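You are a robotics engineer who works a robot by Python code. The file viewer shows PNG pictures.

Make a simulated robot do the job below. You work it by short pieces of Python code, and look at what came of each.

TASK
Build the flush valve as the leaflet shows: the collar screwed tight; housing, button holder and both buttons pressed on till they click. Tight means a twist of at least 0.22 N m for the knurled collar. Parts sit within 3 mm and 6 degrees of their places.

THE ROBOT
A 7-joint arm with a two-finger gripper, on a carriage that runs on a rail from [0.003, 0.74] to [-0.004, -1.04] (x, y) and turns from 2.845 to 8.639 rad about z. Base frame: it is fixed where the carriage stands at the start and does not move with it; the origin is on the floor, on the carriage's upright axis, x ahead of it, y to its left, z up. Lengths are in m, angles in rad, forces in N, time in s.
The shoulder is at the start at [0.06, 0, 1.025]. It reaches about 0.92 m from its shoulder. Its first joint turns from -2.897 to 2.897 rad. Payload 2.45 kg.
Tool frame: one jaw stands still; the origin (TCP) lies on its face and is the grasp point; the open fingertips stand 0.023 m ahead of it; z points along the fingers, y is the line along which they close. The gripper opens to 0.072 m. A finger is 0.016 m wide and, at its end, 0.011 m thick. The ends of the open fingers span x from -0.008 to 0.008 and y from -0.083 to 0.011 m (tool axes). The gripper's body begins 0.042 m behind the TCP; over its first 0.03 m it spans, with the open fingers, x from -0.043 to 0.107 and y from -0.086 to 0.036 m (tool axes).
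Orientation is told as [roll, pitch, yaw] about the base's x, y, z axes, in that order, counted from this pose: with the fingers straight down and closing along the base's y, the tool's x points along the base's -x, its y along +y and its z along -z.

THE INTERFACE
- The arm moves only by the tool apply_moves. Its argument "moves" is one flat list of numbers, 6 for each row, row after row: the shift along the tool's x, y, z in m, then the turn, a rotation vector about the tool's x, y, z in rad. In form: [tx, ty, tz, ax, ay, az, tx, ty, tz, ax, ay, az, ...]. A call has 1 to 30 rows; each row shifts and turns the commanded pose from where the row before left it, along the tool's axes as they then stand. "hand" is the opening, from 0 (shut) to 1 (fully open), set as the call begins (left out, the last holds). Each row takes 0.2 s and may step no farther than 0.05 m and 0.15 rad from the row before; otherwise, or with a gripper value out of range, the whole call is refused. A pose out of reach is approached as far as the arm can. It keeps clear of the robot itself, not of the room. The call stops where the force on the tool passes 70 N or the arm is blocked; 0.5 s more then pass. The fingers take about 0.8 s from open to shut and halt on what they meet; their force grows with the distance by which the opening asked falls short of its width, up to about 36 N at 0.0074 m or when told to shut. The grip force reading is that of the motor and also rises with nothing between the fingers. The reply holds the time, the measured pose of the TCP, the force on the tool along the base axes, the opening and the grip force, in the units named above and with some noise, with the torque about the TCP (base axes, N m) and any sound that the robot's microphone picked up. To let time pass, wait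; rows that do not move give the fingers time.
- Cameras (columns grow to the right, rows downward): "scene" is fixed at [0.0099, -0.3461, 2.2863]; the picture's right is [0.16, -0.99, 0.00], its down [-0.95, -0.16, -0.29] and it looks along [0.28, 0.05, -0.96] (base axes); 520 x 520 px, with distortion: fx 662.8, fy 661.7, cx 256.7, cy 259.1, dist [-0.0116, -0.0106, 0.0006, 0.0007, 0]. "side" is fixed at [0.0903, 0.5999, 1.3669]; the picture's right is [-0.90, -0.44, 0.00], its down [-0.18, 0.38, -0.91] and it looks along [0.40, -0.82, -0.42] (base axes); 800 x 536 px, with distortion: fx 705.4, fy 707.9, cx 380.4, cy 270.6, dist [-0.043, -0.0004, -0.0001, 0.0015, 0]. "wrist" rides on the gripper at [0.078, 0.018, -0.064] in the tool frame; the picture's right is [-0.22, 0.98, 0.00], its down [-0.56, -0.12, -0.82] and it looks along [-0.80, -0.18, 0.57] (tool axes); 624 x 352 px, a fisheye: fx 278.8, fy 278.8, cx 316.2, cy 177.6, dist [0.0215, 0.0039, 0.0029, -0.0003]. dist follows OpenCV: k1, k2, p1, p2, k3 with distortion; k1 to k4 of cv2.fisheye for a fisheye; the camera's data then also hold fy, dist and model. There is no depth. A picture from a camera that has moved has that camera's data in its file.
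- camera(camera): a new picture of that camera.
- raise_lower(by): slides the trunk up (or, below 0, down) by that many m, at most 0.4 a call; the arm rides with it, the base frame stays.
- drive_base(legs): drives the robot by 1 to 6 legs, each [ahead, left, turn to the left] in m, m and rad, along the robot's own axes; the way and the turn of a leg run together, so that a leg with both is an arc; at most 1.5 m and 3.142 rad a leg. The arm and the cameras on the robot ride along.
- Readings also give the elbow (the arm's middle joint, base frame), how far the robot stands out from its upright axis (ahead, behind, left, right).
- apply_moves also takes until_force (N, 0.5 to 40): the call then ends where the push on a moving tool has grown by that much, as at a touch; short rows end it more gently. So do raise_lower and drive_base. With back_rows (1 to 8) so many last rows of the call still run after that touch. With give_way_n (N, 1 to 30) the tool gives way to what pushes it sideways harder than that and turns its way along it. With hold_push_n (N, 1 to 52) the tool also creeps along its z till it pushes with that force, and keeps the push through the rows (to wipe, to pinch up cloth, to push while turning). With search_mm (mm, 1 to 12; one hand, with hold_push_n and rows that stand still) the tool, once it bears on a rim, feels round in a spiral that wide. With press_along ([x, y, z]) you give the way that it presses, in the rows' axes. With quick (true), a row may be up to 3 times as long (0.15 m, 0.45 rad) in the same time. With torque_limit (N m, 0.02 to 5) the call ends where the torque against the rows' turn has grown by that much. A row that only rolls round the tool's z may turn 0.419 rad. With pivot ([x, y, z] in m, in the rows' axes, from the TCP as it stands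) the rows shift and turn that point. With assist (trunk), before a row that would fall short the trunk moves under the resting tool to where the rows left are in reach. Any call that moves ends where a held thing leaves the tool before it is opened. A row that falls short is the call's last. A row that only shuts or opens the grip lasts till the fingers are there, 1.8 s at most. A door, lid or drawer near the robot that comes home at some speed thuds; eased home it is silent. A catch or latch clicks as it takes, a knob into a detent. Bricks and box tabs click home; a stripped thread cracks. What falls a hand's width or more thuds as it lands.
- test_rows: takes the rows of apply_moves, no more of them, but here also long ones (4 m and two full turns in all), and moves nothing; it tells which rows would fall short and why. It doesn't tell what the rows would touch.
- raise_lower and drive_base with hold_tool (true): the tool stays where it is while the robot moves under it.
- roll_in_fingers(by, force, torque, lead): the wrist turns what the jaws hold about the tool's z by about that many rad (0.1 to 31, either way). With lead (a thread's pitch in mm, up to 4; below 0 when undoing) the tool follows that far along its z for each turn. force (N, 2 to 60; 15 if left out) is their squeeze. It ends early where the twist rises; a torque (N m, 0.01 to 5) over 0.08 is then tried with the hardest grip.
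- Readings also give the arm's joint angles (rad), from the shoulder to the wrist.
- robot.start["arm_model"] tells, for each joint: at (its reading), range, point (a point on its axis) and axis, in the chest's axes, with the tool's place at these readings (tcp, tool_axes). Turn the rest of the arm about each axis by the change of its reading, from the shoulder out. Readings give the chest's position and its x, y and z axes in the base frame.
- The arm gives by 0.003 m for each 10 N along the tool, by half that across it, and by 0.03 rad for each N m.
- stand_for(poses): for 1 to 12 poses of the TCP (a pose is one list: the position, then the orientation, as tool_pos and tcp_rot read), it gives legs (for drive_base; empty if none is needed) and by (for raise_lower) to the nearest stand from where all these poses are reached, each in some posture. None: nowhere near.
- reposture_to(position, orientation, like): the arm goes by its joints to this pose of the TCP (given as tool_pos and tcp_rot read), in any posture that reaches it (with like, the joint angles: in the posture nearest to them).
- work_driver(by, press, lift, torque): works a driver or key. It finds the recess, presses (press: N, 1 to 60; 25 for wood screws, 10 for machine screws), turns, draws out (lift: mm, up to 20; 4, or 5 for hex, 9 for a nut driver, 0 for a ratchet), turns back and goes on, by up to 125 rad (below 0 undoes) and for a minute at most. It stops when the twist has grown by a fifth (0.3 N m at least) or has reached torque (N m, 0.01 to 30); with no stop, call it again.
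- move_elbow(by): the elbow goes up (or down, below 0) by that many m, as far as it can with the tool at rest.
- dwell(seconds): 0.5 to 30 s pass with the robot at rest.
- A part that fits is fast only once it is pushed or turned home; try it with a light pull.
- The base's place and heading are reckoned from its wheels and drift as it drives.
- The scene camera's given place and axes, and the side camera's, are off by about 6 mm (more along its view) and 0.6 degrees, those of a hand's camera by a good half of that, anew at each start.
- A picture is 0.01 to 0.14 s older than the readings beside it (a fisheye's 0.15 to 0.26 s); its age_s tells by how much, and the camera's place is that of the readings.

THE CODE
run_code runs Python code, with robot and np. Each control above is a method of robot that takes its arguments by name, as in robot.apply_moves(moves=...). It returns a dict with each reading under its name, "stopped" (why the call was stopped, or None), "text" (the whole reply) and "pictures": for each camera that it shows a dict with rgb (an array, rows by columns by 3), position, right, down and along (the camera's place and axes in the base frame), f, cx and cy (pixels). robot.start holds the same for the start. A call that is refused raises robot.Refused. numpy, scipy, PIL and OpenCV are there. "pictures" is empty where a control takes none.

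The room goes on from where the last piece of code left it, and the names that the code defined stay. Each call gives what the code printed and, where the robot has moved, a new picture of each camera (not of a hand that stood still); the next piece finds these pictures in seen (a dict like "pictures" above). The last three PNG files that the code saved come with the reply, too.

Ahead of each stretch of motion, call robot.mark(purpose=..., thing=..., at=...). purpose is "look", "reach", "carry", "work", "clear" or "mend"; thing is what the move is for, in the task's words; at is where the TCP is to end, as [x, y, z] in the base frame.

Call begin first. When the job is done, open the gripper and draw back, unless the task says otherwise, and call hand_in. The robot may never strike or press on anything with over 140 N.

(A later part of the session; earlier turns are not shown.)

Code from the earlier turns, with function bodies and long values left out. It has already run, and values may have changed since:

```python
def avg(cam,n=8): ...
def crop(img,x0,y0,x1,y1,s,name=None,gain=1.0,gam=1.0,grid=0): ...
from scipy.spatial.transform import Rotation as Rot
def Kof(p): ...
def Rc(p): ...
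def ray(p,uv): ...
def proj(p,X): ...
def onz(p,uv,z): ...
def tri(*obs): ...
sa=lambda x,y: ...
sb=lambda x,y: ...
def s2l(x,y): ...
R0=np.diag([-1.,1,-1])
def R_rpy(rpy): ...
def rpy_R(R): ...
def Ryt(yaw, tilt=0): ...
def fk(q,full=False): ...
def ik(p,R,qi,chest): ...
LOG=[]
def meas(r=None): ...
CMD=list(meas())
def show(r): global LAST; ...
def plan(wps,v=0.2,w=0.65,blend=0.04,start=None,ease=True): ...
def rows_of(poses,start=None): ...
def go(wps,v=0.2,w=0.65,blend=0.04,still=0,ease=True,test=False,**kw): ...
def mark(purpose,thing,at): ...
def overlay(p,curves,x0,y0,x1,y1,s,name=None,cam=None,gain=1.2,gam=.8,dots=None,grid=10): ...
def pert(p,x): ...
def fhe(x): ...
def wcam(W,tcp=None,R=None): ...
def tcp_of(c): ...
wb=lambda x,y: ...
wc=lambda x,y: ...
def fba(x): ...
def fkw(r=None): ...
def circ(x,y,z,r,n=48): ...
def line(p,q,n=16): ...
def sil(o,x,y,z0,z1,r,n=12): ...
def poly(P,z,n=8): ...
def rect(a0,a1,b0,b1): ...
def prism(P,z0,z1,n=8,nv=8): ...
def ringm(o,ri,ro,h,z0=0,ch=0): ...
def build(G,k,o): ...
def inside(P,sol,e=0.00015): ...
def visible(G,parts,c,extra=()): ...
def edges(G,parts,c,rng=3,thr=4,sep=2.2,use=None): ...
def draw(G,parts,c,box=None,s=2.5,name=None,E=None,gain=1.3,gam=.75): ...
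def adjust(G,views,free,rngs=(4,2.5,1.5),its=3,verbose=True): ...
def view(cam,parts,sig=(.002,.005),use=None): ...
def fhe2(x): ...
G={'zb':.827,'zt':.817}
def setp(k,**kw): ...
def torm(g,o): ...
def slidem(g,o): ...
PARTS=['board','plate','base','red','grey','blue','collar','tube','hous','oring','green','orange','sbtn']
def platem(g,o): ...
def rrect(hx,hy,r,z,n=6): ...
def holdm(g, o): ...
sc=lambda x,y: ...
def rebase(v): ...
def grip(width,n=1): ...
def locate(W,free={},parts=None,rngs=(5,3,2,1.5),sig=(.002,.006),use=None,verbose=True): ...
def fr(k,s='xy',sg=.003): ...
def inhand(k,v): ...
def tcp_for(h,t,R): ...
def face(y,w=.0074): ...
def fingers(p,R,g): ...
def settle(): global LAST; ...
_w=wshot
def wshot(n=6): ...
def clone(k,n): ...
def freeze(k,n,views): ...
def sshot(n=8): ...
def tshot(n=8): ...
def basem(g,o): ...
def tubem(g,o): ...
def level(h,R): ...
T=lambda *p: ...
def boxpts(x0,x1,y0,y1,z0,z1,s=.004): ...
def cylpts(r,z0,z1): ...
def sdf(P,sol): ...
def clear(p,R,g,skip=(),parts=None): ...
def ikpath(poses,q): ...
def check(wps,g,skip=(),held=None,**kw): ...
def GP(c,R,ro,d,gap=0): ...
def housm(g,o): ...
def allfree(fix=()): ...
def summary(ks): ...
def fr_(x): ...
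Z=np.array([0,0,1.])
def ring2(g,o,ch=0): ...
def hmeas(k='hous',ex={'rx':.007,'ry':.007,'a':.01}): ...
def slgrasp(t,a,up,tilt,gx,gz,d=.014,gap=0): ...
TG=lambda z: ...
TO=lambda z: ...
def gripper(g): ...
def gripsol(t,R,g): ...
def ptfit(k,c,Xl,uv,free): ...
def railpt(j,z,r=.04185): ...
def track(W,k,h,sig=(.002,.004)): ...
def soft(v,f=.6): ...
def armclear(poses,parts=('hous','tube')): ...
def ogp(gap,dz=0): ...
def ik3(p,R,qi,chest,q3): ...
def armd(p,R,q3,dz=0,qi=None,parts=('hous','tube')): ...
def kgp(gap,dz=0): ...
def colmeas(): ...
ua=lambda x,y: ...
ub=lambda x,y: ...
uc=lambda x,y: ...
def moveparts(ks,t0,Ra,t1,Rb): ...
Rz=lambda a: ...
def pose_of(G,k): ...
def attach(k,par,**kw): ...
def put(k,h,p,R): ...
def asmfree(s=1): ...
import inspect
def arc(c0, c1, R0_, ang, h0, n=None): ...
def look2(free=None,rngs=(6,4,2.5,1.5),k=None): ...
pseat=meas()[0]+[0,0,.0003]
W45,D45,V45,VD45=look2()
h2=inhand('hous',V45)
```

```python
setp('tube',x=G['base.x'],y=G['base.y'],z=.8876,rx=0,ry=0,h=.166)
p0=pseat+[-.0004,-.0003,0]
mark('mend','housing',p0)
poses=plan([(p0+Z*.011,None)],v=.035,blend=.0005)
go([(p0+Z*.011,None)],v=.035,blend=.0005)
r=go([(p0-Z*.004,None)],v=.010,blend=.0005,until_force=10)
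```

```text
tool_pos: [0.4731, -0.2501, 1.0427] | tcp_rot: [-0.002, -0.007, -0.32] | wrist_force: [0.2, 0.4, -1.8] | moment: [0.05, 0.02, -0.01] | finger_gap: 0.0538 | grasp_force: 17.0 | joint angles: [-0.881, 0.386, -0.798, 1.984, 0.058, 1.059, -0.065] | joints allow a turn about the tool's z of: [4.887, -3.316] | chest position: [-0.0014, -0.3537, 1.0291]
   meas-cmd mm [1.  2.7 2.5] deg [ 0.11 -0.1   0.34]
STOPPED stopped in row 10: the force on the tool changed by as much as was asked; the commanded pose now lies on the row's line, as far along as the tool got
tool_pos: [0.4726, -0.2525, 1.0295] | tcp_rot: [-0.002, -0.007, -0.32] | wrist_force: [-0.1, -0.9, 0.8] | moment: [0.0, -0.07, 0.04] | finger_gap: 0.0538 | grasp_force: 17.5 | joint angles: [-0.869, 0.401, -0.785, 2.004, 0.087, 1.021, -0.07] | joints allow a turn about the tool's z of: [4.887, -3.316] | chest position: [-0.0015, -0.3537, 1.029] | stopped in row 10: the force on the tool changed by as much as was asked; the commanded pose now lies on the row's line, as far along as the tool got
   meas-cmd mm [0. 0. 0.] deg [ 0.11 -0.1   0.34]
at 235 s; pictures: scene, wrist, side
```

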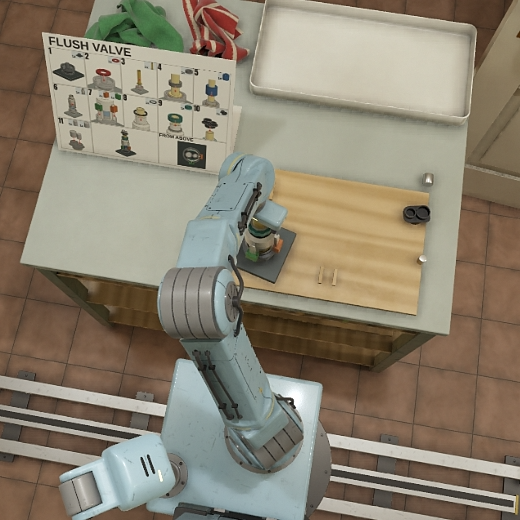

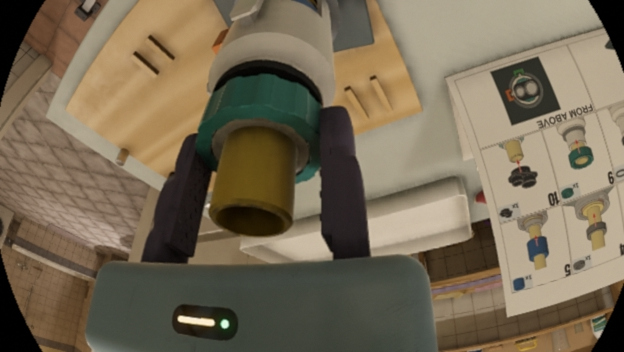

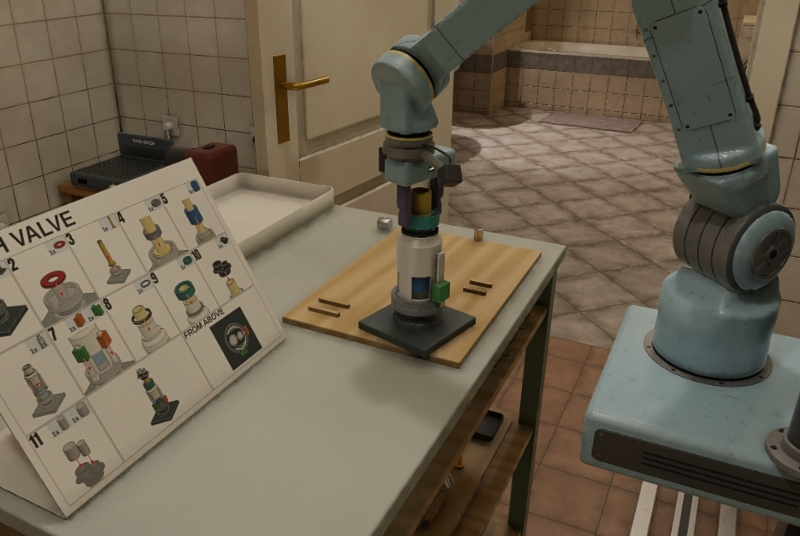

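```python
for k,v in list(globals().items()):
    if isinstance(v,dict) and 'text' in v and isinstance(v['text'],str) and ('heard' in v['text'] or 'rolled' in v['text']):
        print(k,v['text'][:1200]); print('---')
for e in LOG:
    if 95<e[0]<212: print(round(e[0],1),e[1].round(4),((e[1]-e[3])*1e3).round(1),np.degrees(Rot.from_matrix(e[2]@R0.T).as_euler('xyz')).round(1))
```

```text
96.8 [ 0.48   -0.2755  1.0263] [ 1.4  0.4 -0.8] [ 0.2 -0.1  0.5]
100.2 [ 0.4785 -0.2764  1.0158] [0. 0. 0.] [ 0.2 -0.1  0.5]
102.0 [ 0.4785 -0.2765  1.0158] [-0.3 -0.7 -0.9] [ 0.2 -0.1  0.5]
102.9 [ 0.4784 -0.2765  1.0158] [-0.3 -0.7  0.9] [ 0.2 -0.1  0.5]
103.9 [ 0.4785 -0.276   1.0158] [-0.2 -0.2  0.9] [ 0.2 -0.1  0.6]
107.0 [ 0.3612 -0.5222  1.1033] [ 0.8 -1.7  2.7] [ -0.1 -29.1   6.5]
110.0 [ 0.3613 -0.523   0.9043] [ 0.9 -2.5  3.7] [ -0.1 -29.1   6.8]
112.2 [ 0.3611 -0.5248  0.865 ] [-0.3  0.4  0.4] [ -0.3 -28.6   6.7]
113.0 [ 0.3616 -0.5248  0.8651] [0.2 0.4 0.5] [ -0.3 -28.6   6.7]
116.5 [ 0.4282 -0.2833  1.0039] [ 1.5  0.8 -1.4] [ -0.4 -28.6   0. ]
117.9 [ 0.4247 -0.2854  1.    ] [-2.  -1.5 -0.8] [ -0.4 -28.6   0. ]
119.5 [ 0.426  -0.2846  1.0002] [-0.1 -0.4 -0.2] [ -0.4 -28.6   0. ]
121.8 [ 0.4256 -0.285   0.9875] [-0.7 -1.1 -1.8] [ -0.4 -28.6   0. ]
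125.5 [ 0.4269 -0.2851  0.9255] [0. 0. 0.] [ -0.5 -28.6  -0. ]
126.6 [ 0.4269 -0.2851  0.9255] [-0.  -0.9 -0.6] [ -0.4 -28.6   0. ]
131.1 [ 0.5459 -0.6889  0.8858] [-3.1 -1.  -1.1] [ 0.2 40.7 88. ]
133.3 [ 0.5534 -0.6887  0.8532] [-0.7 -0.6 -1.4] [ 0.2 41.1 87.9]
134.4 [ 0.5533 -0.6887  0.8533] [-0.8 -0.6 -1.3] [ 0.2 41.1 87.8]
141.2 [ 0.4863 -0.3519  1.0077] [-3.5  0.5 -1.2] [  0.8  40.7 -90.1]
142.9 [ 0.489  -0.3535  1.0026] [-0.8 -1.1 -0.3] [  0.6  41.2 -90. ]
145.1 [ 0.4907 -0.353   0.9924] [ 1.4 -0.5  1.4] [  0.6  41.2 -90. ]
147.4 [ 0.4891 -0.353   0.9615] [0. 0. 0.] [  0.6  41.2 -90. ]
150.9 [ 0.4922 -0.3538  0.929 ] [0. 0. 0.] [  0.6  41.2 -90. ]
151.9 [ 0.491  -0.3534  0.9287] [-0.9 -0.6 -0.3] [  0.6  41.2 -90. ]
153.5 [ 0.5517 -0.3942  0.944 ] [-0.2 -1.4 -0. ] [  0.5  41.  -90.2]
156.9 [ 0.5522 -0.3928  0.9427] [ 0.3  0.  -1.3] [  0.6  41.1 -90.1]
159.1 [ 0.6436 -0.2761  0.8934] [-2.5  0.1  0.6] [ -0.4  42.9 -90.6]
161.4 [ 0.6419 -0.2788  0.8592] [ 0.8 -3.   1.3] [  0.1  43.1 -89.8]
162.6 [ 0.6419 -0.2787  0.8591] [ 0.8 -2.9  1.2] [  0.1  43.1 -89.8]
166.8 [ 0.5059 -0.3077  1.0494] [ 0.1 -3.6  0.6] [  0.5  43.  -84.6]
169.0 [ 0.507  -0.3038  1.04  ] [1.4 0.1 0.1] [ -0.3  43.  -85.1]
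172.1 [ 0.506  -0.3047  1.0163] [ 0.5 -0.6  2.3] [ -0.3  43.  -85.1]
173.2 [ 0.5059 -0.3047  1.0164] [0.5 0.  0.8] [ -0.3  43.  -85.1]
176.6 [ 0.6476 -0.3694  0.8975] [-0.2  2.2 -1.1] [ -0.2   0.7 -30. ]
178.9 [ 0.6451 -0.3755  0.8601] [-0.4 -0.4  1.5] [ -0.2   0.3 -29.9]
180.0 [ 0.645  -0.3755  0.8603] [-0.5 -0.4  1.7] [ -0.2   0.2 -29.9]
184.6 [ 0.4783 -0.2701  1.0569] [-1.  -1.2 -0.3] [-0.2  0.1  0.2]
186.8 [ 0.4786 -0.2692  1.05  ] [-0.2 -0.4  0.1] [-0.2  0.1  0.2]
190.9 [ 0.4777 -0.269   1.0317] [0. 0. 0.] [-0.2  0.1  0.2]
at 235 s; pictures: none, as the robot has not moved
```

```python
for e in LOG:
    if 70<e[0]<104: print(round(e[0],1),e[1].round(4),((e[1]-e[3])*1e3).round(1),np.degrees(Rot.from_matrix(e[2]@R0.T).as_euler('xyz')).round(1))
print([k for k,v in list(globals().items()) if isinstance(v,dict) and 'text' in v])
setp('hous',z=.8829)
W46=_w(6); D46=sshot()
V46=view(wcam(W46),PARTS,(.002,.006),None); VD46=view(D46,PARTS,(.0002,.0003),None)
adjust(G,[V46,VD46],asmfree(1),rngs=(4,2.5,1.5))
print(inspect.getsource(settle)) 
```

```text
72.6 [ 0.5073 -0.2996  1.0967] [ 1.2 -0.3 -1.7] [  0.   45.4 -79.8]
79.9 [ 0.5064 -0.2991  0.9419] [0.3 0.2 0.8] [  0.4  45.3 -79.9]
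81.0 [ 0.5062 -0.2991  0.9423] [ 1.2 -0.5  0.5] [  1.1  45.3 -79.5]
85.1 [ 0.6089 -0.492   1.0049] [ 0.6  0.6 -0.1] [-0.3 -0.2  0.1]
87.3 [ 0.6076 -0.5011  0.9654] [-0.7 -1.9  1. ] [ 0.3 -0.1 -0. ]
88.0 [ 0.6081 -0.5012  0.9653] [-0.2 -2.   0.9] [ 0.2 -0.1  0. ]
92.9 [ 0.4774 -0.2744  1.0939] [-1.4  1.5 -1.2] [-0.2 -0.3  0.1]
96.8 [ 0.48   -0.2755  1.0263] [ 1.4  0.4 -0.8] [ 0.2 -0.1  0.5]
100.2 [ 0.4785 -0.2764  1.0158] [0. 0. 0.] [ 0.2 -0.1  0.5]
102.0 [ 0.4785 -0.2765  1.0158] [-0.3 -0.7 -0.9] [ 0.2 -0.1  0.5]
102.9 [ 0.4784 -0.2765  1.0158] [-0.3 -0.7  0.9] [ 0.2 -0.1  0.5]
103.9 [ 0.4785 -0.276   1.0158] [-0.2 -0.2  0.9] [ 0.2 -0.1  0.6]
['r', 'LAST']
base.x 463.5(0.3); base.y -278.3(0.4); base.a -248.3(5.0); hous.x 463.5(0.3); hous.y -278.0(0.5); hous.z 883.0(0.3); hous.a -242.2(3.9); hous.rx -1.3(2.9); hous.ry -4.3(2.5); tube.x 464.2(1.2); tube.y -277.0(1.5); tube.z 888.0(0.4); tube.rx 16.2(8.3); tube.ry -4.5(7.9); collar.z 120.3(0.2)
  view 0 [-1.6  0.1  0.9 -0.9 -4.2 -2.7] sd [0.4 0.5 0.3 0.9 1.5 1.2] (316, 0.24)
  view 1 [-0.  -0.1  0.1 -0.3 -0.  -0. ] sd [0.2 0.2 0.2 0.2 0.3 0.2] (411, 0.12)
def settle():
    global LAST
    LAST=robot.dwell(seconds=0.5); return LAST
at 235 s; pictures: none, as the robot has not moved
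```

```python
pseat=meas()[0]
mark('mend','housing',pseat)
r=go([(pseat-Z*.009,None)],v=.012,blend=.0005,until_force=24,hand=0.0475/0.072)
```

```text
tool_pos: [0.4727, -0.2525, 1.0294] | tcp_rot: [-0.005, -0.009, -0.323] | wrist_force: [-3.9, 2.2, 22.5] | moment: [-0.16, 0.15, -0.12] | finger_gap: 0.053 | grasp_force: 28.0 | joint angles: [-0.866, 0.407, -0.784, 2.0, 0.087, 1.021, -0.068] | joints allow a turn about the tool's z of: [4.887, -4.014] | chest position: [-0.0033, -0.3549, 1.0284]
   meas-cmd mm [0.1 0.  8.9] deg [-0.09 -0.15  0.17]
at 236 s; pictures: scene, wrist, side
```

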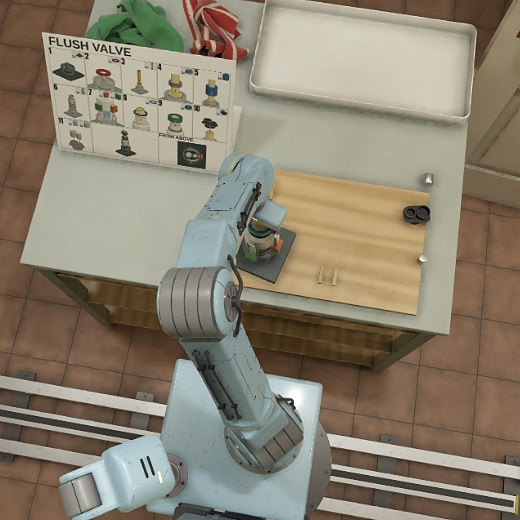

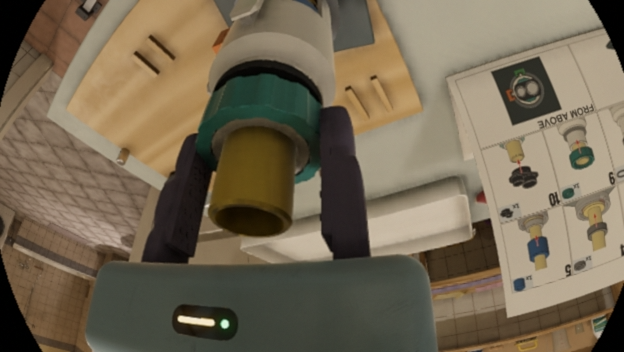

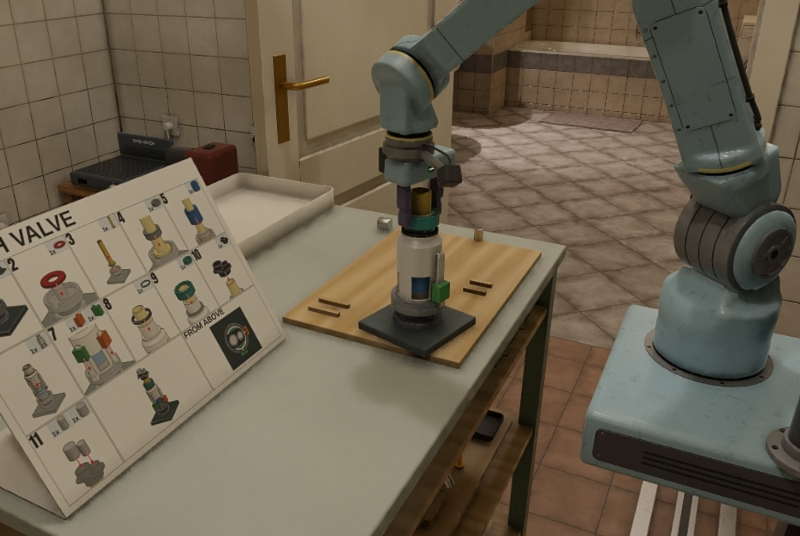

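```python
mark('mend','housing',pseat+Z*.002)
r=go([(pseat+Z*.002,None)],v=.02,blend=.0005,still=3)
```

```text
tool_pos: [0.4723, -0.2519, 1.0321] | tcp_rot: [-0.004, -0.005, -0.323] | wrist_force: [-0.6, 0.7, -1.2] | mean force: [-0.15, -0.14, -1.3] | moment: [0.04, -0.03, -0.02] | finger_gap: 0.053 | grasp_force: 28.1 | joint angles: [-0.866, 0.4, -0.782, 1.998, 0.08, 1.03, -0.066] | joints allow a turn about the tool's z of: [4.887, -3.316] | chest position: [-0.0015, -0.3522, 1.0275]
   meas-cmd mm [-0.3  0.6  0.6] deg [0.03 0.04 0.17]
at 238 s; pictures: scene, wrist, side
```

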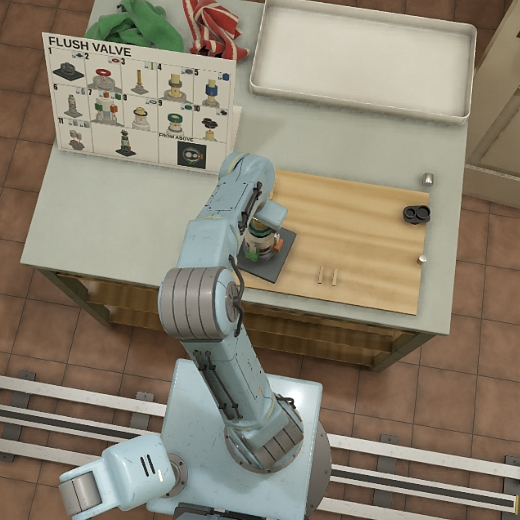

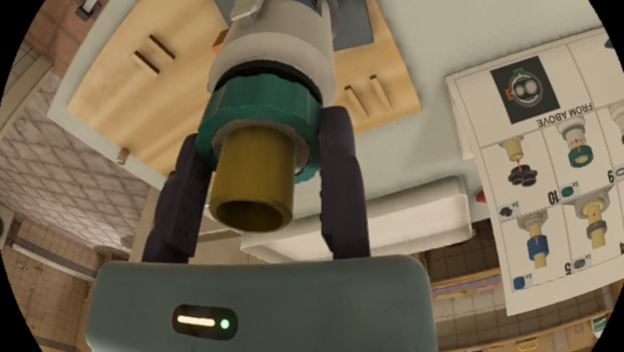

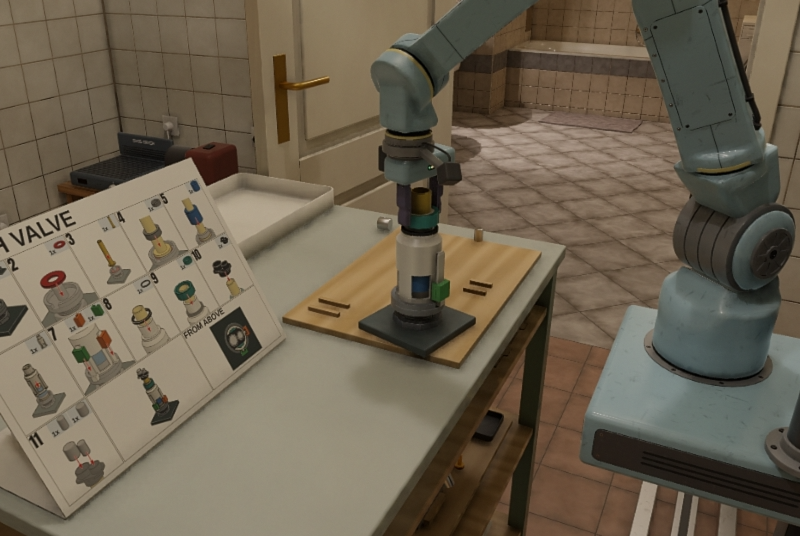

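```python
pup=pseat+Z*.195
go([(pup,None)],v=.12,test=True)
mark('mend','housing',pup)
r=go([(pseat+Z*.075,None),(pup,None)],v=.09,blend=.0005)
put('hous',h2,*meas())
W47,D47,V47,VD47=look2()
h2=inhand('hous',V47)
draw(G,PARTS,VD47['c'],(340,30,500,370),3,'d.png')
```

```text
11 every row is in reach
tool_pos: [0.4698, -0.2522, 1.225] | tcp_rot: [-0.007, -0.007, -0.322] | wrist_force: [-0.1, 1.2, -1.1] | moment: [0.02, -0.02, 0.0] | finger_gap: 0.053 | grasp_force: 27.7 | joint angles: [-0.915, 0.201, -0.806, 1.59, -0.375, 1.691, -0.101] | joints allow a turn about the tool's z of: [4.712, -2.967] | chest position: [-0.0015, -0.3522, 1.0275]
   meas-cmd mm [-2.8  0.3  0.5] deg [-0.17 -0.01  0.22]
base.x 463.5(0.3); base.y -278.2(0.4); base.a -248.8(6.7); hous.x 462.2(0.5); hous.y -278.3(1.1); hous.z 1077.4(0.4); hous.a -237.8(4.5); hous.rx -1.5(2.5); hous.ry 2.5(2.2); tube.x 464.5(0.8); tube.y -277.0(1.6); tube.z 887.2(1.0); tube.rx 19.4(14.9); tube.ry -4.6(6.9); collar.z 120.3(0.1)
  view 0 [ 0.5 -0.5  0.4 -0.7 -4.7 -2.5] sd [0.7 1.3 0.3 1.5 1.5 1.8] (277, 0.22)
  view 1 [-0.  -0.1  0.1 -0.3 -0.  -0.1] sd [0.2 0.2 0.2 0.2 0.3 0.2] (521, 0.13)
vis-cmd [-2.1 -0.4  0.9] [ 0.01 -0.17  0.14]
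in hand [  1.13 -26.33 148.06] axis [-0.0105 -0.0009 -0.9999] xdir [-0.9963  0.0856  0.0104]
at 241 s; pictures: scene, wrist, side, d.png
```

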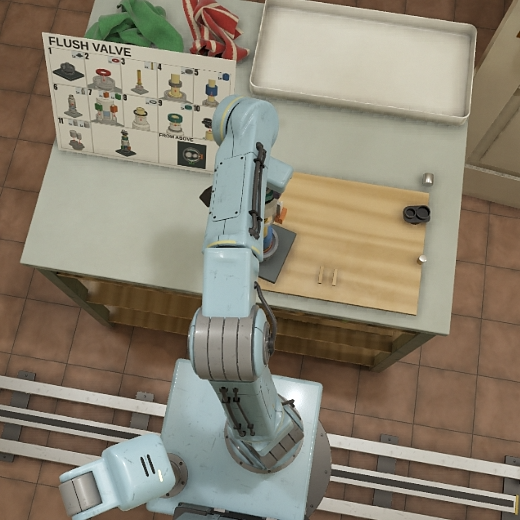

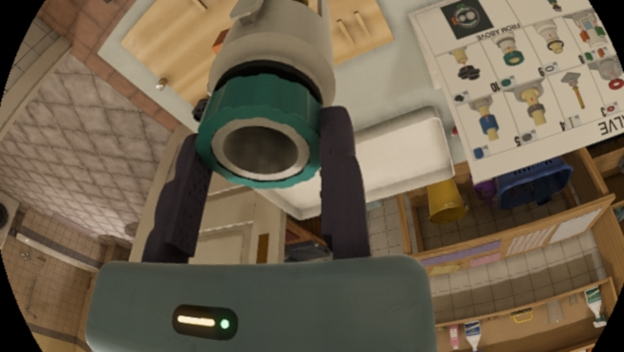

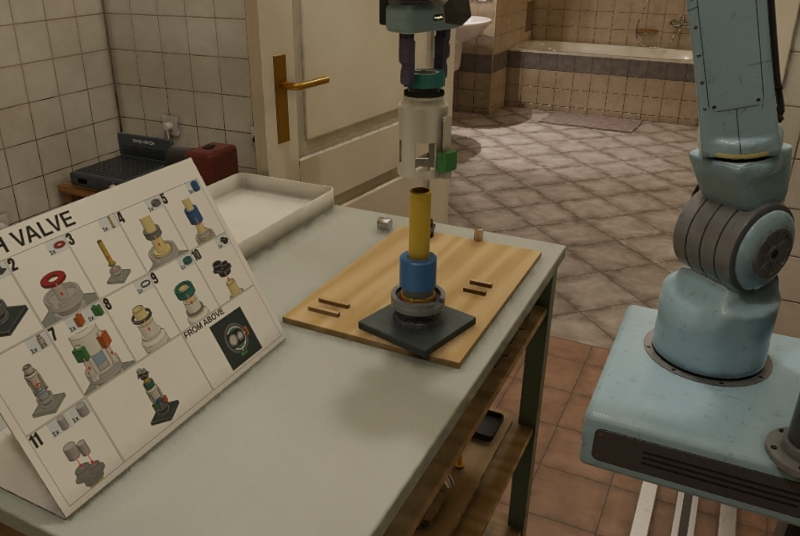

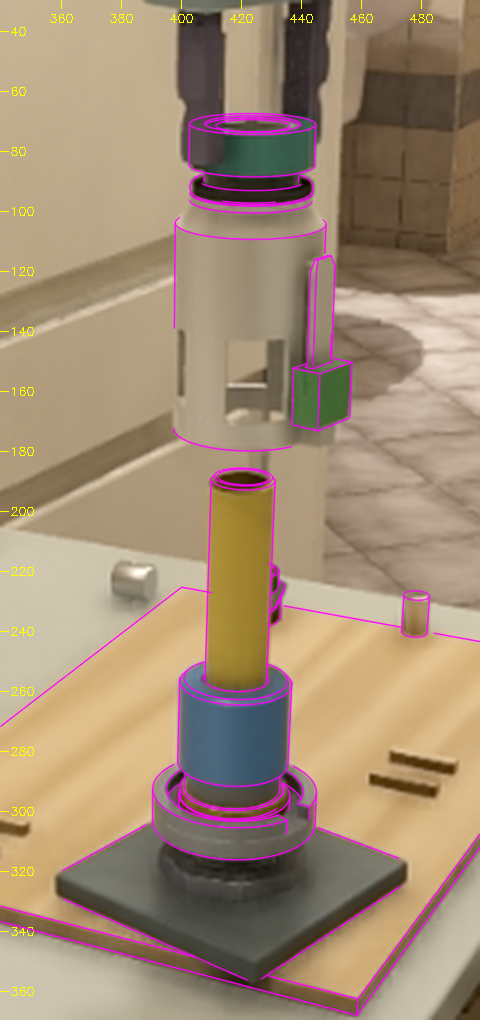

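```python
p1=pseat+[-.0004,-.0015,.077]
mark('mend','housing',p1)
r=go([(p1,None)],v=.09,blend=.0005)
setp('tube',x=G['base.x'],y=G['base.y'],z=.8876,rx=0,ry=0)
put('hous',h2,*meas())
W48,D48,V48,VD48=look2({**fr('hous','xyzauv',.003)})
```

```text
tool_pos: [0.4726, -0.2527, 1.1066] | tcp_rot: [-0.004, -0.005, -0.323] | wrist_force: [-0.5, 0.5, -0.7] | moment: [0.03, -0.02, 0.04] | finger_gap: 0.053 | grasp_force: 28.6 | joint angles: [-0.908, 0.291, -0.813, 1.874, -0.117, 1.262, -0.031] | joints allow a turn about the tool's z of: [4.887, -3.142] | chest position: [-0.0013, -0.3522, 1.0275]
   meas-cmd mm [0.4 1.3 0.1] deg [0.03 0.04 0.17]
hous.x 463.1(0.3); hous.y -278.4(0.5); hous.z 959.5(0.3); hous.a -240.1(4.0); hous.rx 0.6(1.9); hous.ry 2.8(2.1)
  view 0 [-1.  -0.5  0.1  1.6 -4.5 -4. ] sd [0.5 0.6 0.3 1.  1.4 1.2] (297, 0.18)
  view 1 [-0.1 -0.1  0.1 -0.3 -0.  -0.1] sd [0.2 0.2 0.2 0.2 0.3 0.2] (446, 0.13)
vis-cmd [-0.6  0.7  0.9] [ 0.03 -0.12  0.11]
at 244 s; pictures: scene, wrist, side
```

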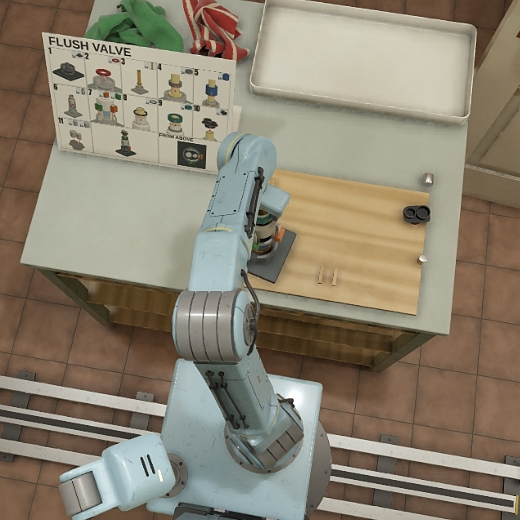

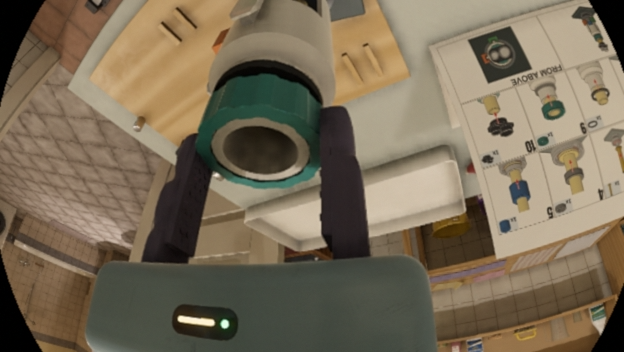

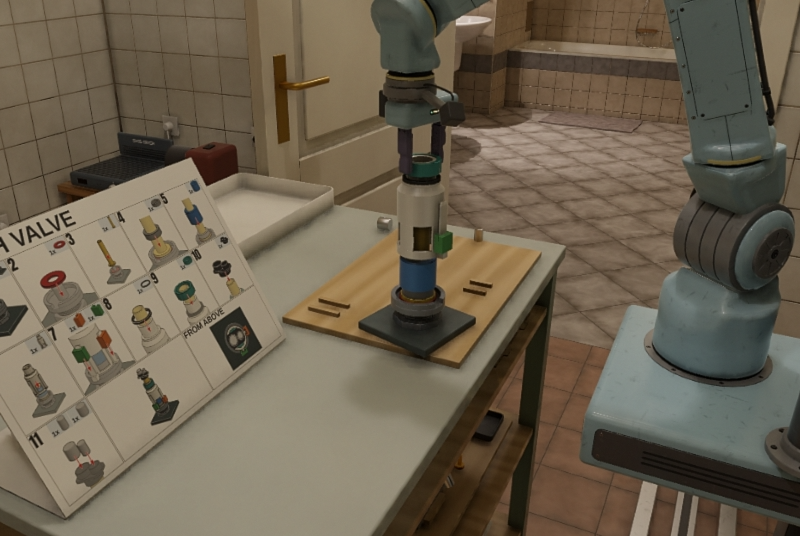

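```python
p2=pseat+[-.0001,-.0009,-.009]
mark('mend','housing',pseat)
r=go([(p2,None)],v=.018,blend=.0005,until_force=8)
```

```text
STOPPED stopped in row 24: the force on the tool changed by as much as was asked; the commanded pose now lies on the row's line, as far along as the tool got
tool_pos: [0.4718, -0.2535, 1.0306] | tcp_rot: [-0.006, -0.004, -0.32] | wrist_force: [-0.4, -0.2, 0.8] | moment: [0.03, -0.03, -0.02] | finger_gap: 0.053 | grasp_force: 28.0 | joint angles: [-0.86, 0.401, -0.777, 2.004, 0.084, 1.019, -0.066] | joints allow a turn about the tool's z of: [4.887, -3.316] | chest position: [-0.0015, -0.3522, 1.0279] | stopped in row 24: the force on the tool changed by as much as was asked; the commanded pose now lies on the row's line, as far along as the tool got
   meas-cmd mm [0. 0. 0.] deg [-0.06  0.14  0.34]
at 249 s; pictures: scene, wrist, side
```

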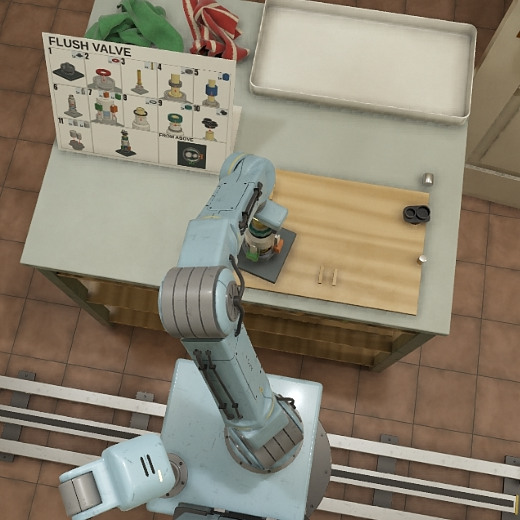

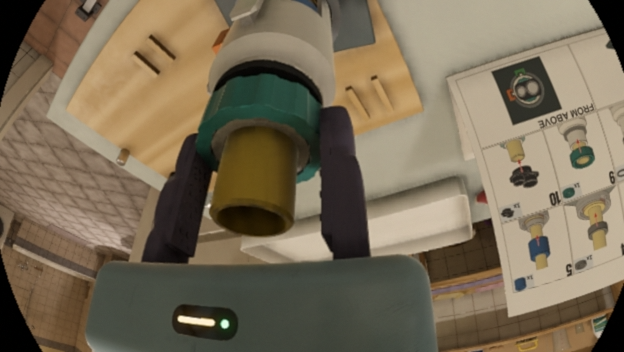

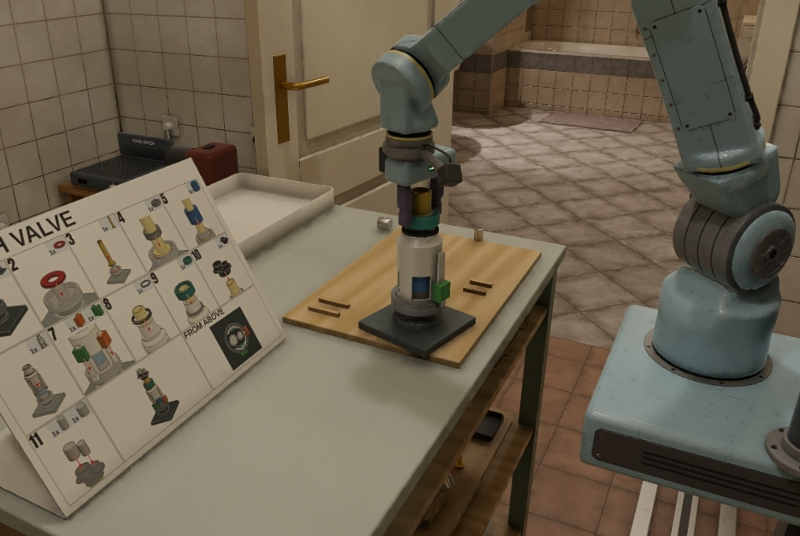

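```python
def prow(rows,h,**kw):
    # rows about the pivot h (tool axes); keeps CMD
    rows=np.array(rows,float); h=np.array(h,float); p,R=CMD; P=p+R@h
    for x in rows: P=P+R@x[:3]; R=R@Rot.from_rotvec(x[3:]).as_matrix()
    r=robot.apply_moves(moves=[float(x) for x in rows.ravel()],pivot=[float(x) for x in h],**kw)
    if r['stopped']: print('STOPPED'); CMD[:]=list(meas(r))
    else: CMD[:]=[P-R@h,R]
    show(r); return r
def endof(rows,h):
    p,R=CMD; P=p+R@h
    for x in np.array(rows,float): P=P+R@x[:3]; R=R@Rot.from_rotvec(x[3:]).as_matrix()
    return P-R@h
def steps(ang,mx):
    n=int(np.ceil(abs(ang)/mx+1)); w=np.ones(n); w[0]=w[-1]=.5; return ang*w/w.sum()
def psi(R=None): return np.degrees(Rot.from_matrix((CMD[1] if R is None else R)@R0.T).as_euler('xyz')[2])
def stroke(to,h,dz=0,mx=.14,**kw):
    a=steps(np.radians(psi()-to),mx); rows=np.zeros((len(a),6)); rows[:,5]=a; rows[:,2]=a*.003/(2*np.pi); rows[0,2]+=dz
    mark('work','collar',endof(rows,h)); return prow(rows,h,**kw)
hc=np.array([.0004,-.0266,.019])
r=stroke(-120,hc,dz=.0005,torque_limit=.2)
setp('hous',x=G['base.x'],y=G['base.y'],z=.8829,rx=0,ry=0)
W49,D49,V49,VD49=look2()
inhand('collar',V49)
draw(G,PARTS,V49['c'],(100,0,470,300),3,'w.png')
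```

```text
tool_pos: [0.4851, -0.2929, 1.0307] | tcp_rot: [-0.001, -0.003, -2.086] | wrist_force: [-0.8, 1.3, 1.3] | moment: [0.06, 0.09, 0.04] | finger_gap: 0.053 | grasp_force: 28.1 | joint angles: [-1.033, 0.654, -1.265, 1.976, 0.372, 1.258, 1.171] | joints allow a turn about the tool's z of: [3.316, -5.585] | chest position: [-0.0016, -0.3522, 1.0276]
   meas-cmd mm [-0.6 -0.7  1.2] deg [0.22 0.38 0.48]
base.x 463.3(0.2); base.y -278.5(0.3); base.a -250.1(4.2); hous.x 464.6(0.4); hous.y -278.9(0.5); hous.z 883.4(0.2); hous.a -291.3(12.7); hous.rx 6.1(3.1); hous.ry -13.4(3.6); tube.x 463.8(1.0); tube.y -278.0(0.9); tube.z 887.2(0.3); tube.rx 3.1(5.0); tube.ry 5.3(5.7); collar.z 119.6(0.2)
  view 0 [ 0.8  0.1 -0.2 -3.   0.1 -0.5] sd [0.4 0.5 0.3 1.  1.5 1. ] (345, 0.24)
  view 1 [-0.  -0.1  0.1 -0.3  0.  -0.1] sd [0.2 0.2 0.2 0.2 0.3 0.2] (413, 0.12)
vis-cmd [ 0.1 -0.7  1.1] [0.1  0.36 0.57]
in hand [  0.43 -26.5   27.65] axis [-0.0166 -0.0082 -0.9998] xdir [ 0.2204  0.9753 -0.0116]
at 253 s; pictures: scene, wrist, side, w.png
```

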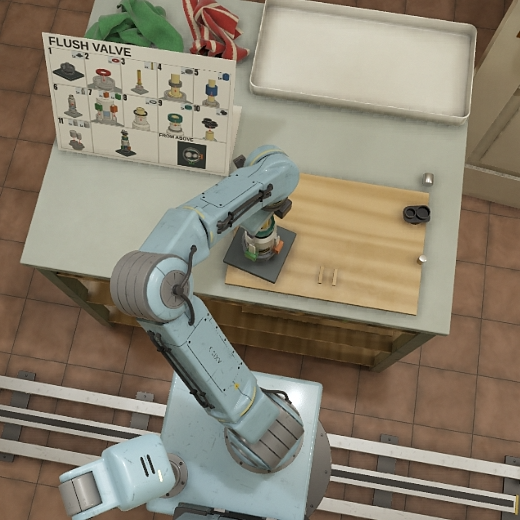

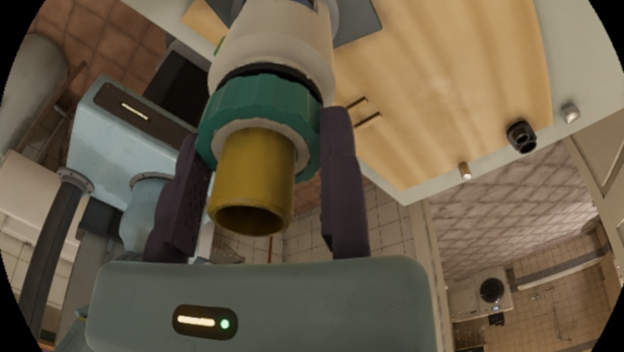

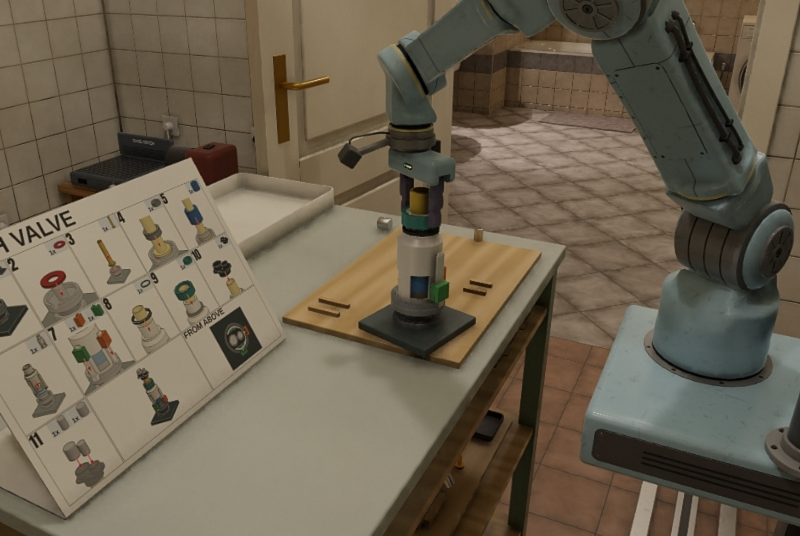

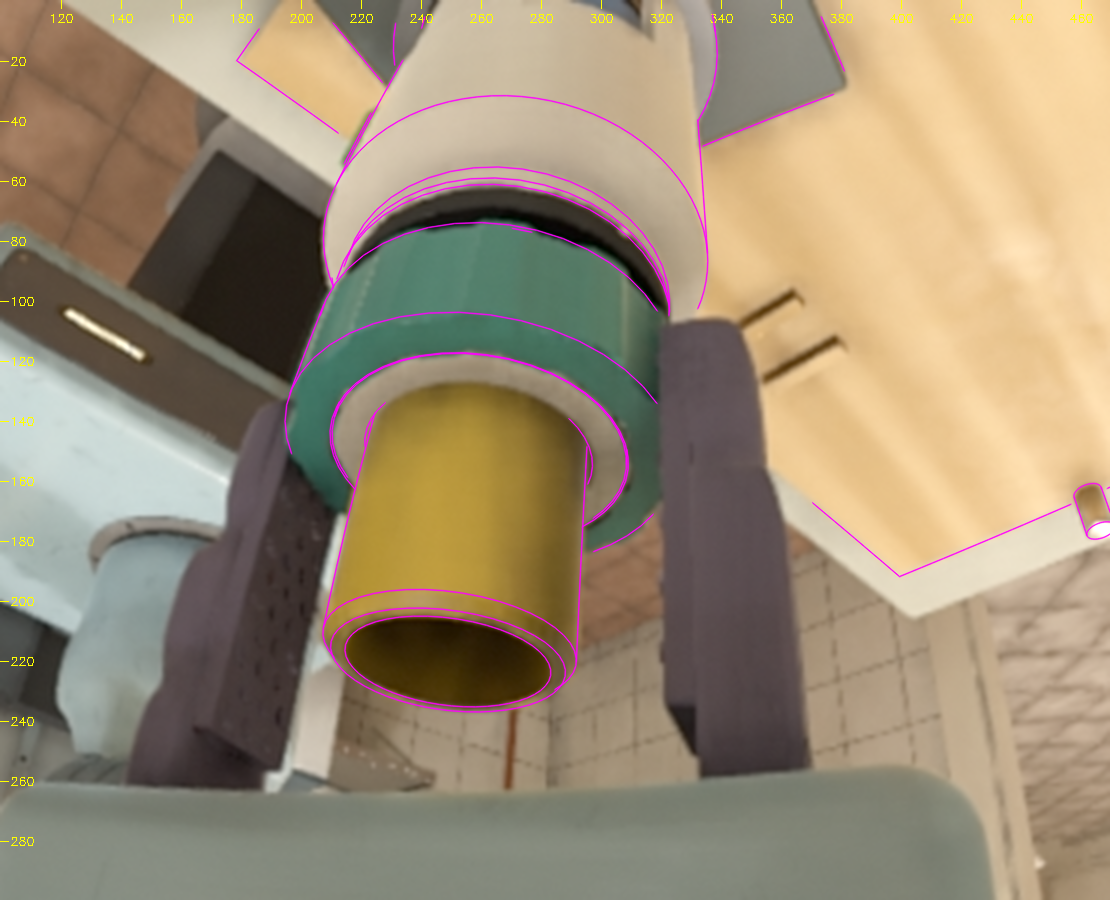

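```python
def runposes(poses,**kw):
    while poses:
        ch,poses=poses[:30],poses[30:]
        r=robot.apply_moves(moves=[float(x) for x in rows_of(ch).ravel()],**kw)
        if r['stopped']: print('STOPPED'); CMD[:]=list(meas(r)); show(r); return r
        CMD[0],CMD[1]=ch[-1]; show(r)
    return r
def back_poses(to,c,zt,rend=.0285,rmid=.036):
    a=steps(np.radians(to-psi()),.147); ps=psi()+np.degrees(np.cumsum(a)); n=len(a)
    d0=CMD[1].T@(CMD[0]-np.r_[c,CMD[0][2]])
    rr=np.full(n,rmid); rr[-3:]=rmid+(rend-rmid)*np.array([.3,.7,1]); zz=np.linspace(CMD[0][2],zt,n)
    out=[(CMD[0]+CMD[1]@[0,.003,0],CMD[1])]
    for s,r_,z in zip(ps,rr,zz): R=Ryt(s,0); out.append((np.r_[c,z]+R@[0,r_,0],R))
    return out
cxy=np.array([G['base.x'],G['base.y']])
P=back_poses(100,cxy,.8829+G['collar.z']+.0035+.023-.001); print(len(P))
print(robot.test_rows(moves=[float(x) for x in rows_of(P).ravel()])['text'])
print(min(clear(p,R,.072)[0] for p,R in P[1:-3]))
mark('reach','collar',P[-1][0])
runposes(P,hand=1.0)
W50,D50,V50,VD50=look2()
h=inhand('collar',V50)
draw(G,PARTS,V50['c'],(100,0,470,300),3,'w.png')
```

```text
29
every row is in reach
(7.0, 'collar', 'mov')
tool_pos: [0.4366, -0.2857, 1.0267] | tcp_rot: [0.001, 0.001, 1.75] | wrist_force: [-0.1, -1.1, 0.2] | moment: [0.0, -0.01, 0.0] | finger_gap: 0.072 | grasp_force: 0.2 | joint angles: [-0.468, 0.246, -0.328, 2.14, -0.127, 0.901, -1.922] | joints allow a turn about the tool's z of: [6.283, -1.222] | chest position: [-0.0015, -0.3542, 1.0293]
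   meas-cmd mm [ 1.4 -2.3 -1.3] deg [-0.07  0.05  0.27]
base.x 463.3(0.2); base.y -278.1(0.4); base.a -249.0(5.5); hous.x 463.5(0.2); hous.y -276.8(0.4); hous.z 884.0(0.3); hous.a -311.0(3.6); hous.rx 8.4(3.6); hous.ry -3.2(2.0); tube.x 463.2(0.7); tube.y -278.9(1.1); tube.z 886.7(0.3); tube.rx 0.2(6.5); tube.ry -3.8(4.3); collar.z 119.0(0.1)
  view 0 [ 0.2  0.7 -0.9  1.1  2.7  3. ] sd [0.5 0.8 0.5 3.3 1.3 2.5] (354, 0.23)
  view 1 [-0.  -0.   0.1 -0.3 -0.  -0.1] sd [0.2 0.2 0.2 0.2 0.3 0.2] (425, 0.13)
vis-cmd [ 0.8 -1.1 -2. ] [-0.04  0.08  0.15]
in hand [ -1.8  -27.84  22.95] axis [ 0.0081  0.0061 -0.9999] xdir [ 0.4691 -0.8831 -0.0016]
at 259 s; pictures: scene, wrist, side, w.png
```

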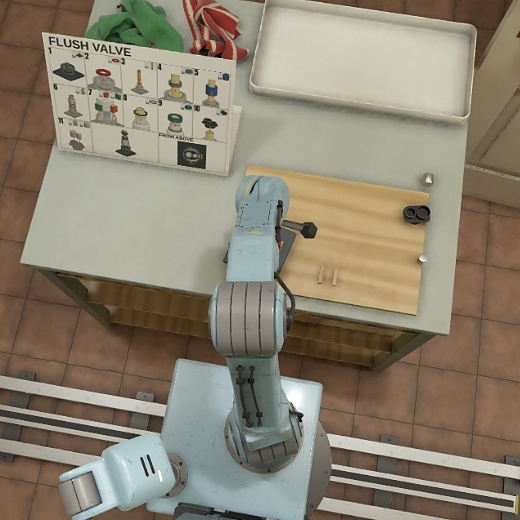

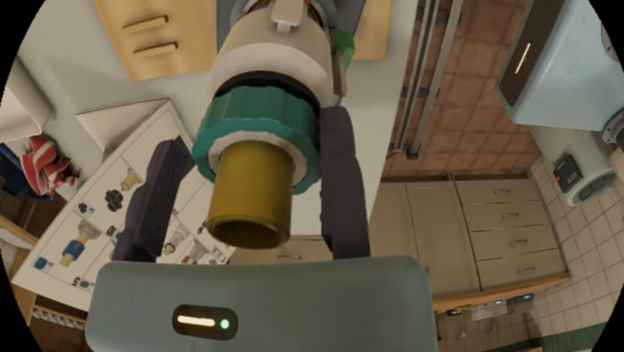

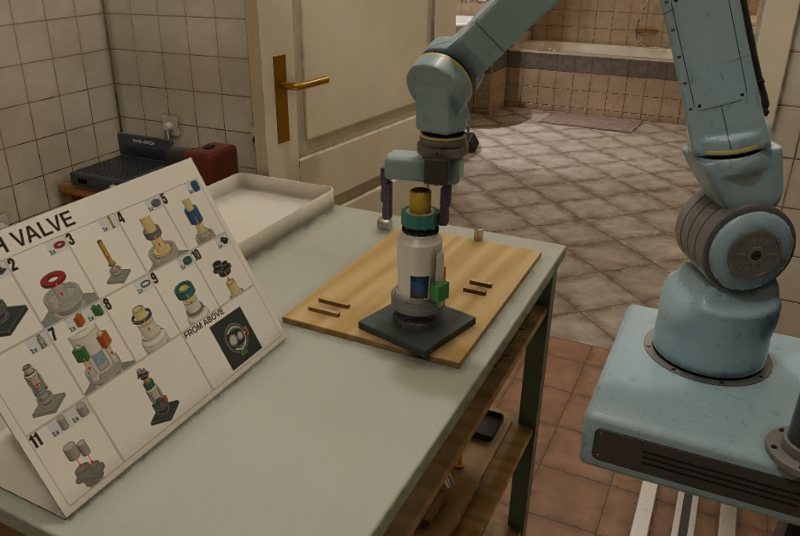

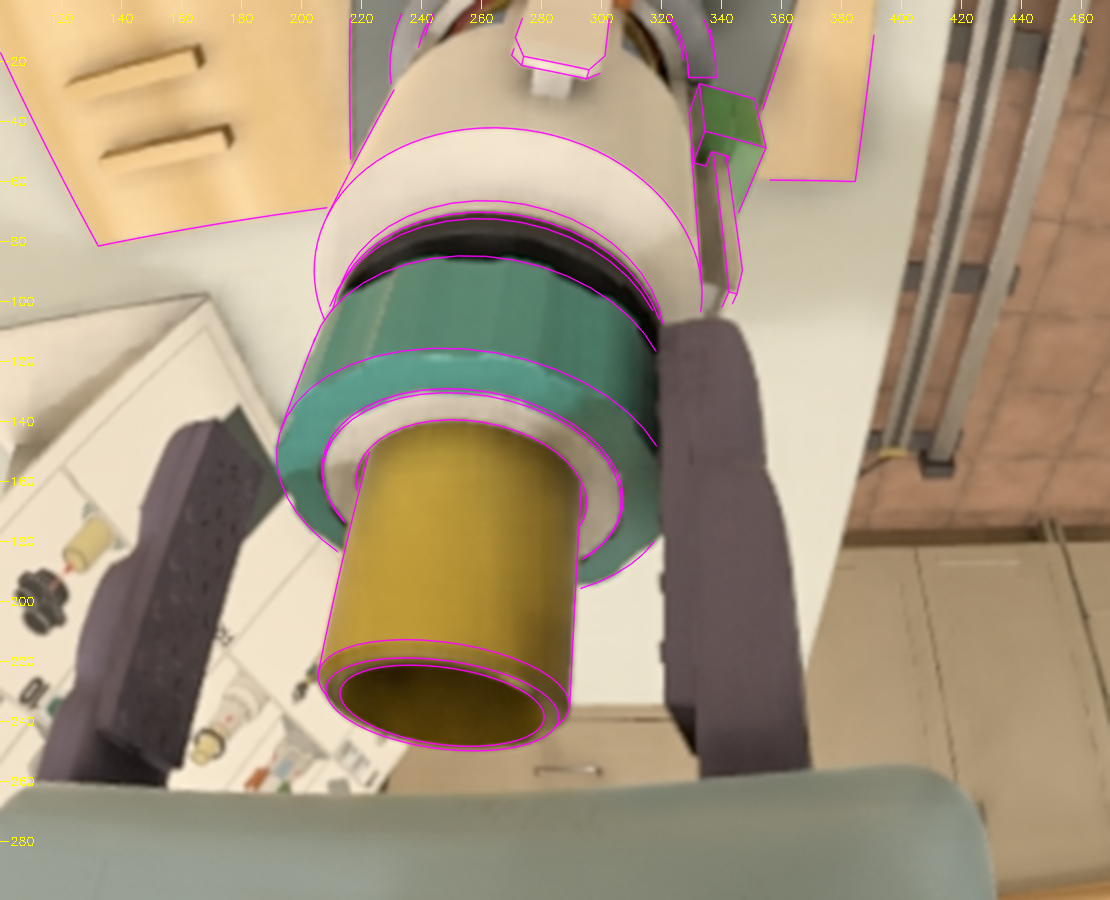

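```python
def regrip(h,w=.049):
    d=np.array([.8*h[0][0],.5*(h[0][1]+.0269),.9*(h[0][2]-.026)]); p=CMD[0]+CMD[1]@d
    mark('reach','collar',p)
    return runposes([(p,CMD[1])]*3,hand=w/.072)
regrip(h)
hc=np.array([-.0002,-.0267,.017])
r=stroke(-110,hc,dz=.0012,torque_limit=.2)
setp('hous',x=G['base.x'],y=G['base.y'],z=.883,rx=0,ry=0); G['collar.z']-=.0017
W51,D51,V51,VD51=look2()
h=inhand('collar',V51)
draw(G,PARTS,V51['c'],(100,0,470,300),3,'w.png')
```

```text
tool_pos: [0.4355, -0.2833, 1.0292] | tcp_rot: [-0.001, 0.002, 1.745] | wrist_force: [0.4, -0.4, 2.8] | mean force: [0.49, 0.06, 0.68] | moment: [0.03, -0.01, 0.0] | finger_gap: 0.0546 | grasp_force: 21.1 | joint angles: [-0.473, 0.241, -0.328, 2.136, -0.133, 0.909, -1.913] | joints allow a turn about the tool's z of: [6.283, -1.222] | chest position: [-0.0017, -0.354, 1.0293]
   meas-cmd mm [ 0.  -1.4 -1.6] deg [-0.1  -0.08 -0.02]
tool_pos: [0.489, -0.2874, 1.027] | tcp_rot: [0.008, 0.0, -1.917] | wrist_force: [1.8, -2.7, 2.9] | moment: [0.0, -0.27, 0.08] | finger_gap: 0.0546 | grasp_force: 22.0 | joint angles: [-1.018, 0.627, -1.208, 1.979, 0.363, 1.204, 1.063] | joints allow a turn about the tool's z of: [3.491, -5.411] | chest position: [-0.0015, -0.3541, 1.0296]
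   meas-cmd mm [ 2.1 -1.4 -0.8] deg [-0.16 -0.43  0.16]
base.x 463.4(0.2); base.y -278.4(0.3); base.a -250.4(4.3); hous.x 462.7(0.3); hous.y -279.6(0.4); hous.z 882.5(0.2); hous.a -340.1(6.1); hous.rx -6.8(2.2); hous.ry -1.7(2.3); tube.x 462.3(0.9); tube.y -278.4(0.8); tube.z 886.7(0.3); tube.rx -2.6(4.7); tube.ry 10.0(5.3); collar.z 118.2(0.1)
  view 0 [-1.4 -0.5 -0.3 -2.4  0.5  2.2] sd [0.4 0.5 0.3 1.  1.4 1. ] (395, 0.23)
  view 1 [-0.  -0.1  0.1 -0.3  0.  -0.1] sd [0.2 0.2 0.2 0.2 0.3 0.2] (398, 0.12)
vis-cmd [ 0.7 -2.1 -0.8] [-0.24 -0.42  0.06]
in hand [  0.2  -26.99  26.06] axis [ 0.0045  0.0044 -1.    ] xdir [0.0079 1.     0.0045]
at 268 s; pictures: scene, wrist, side, w.png
```

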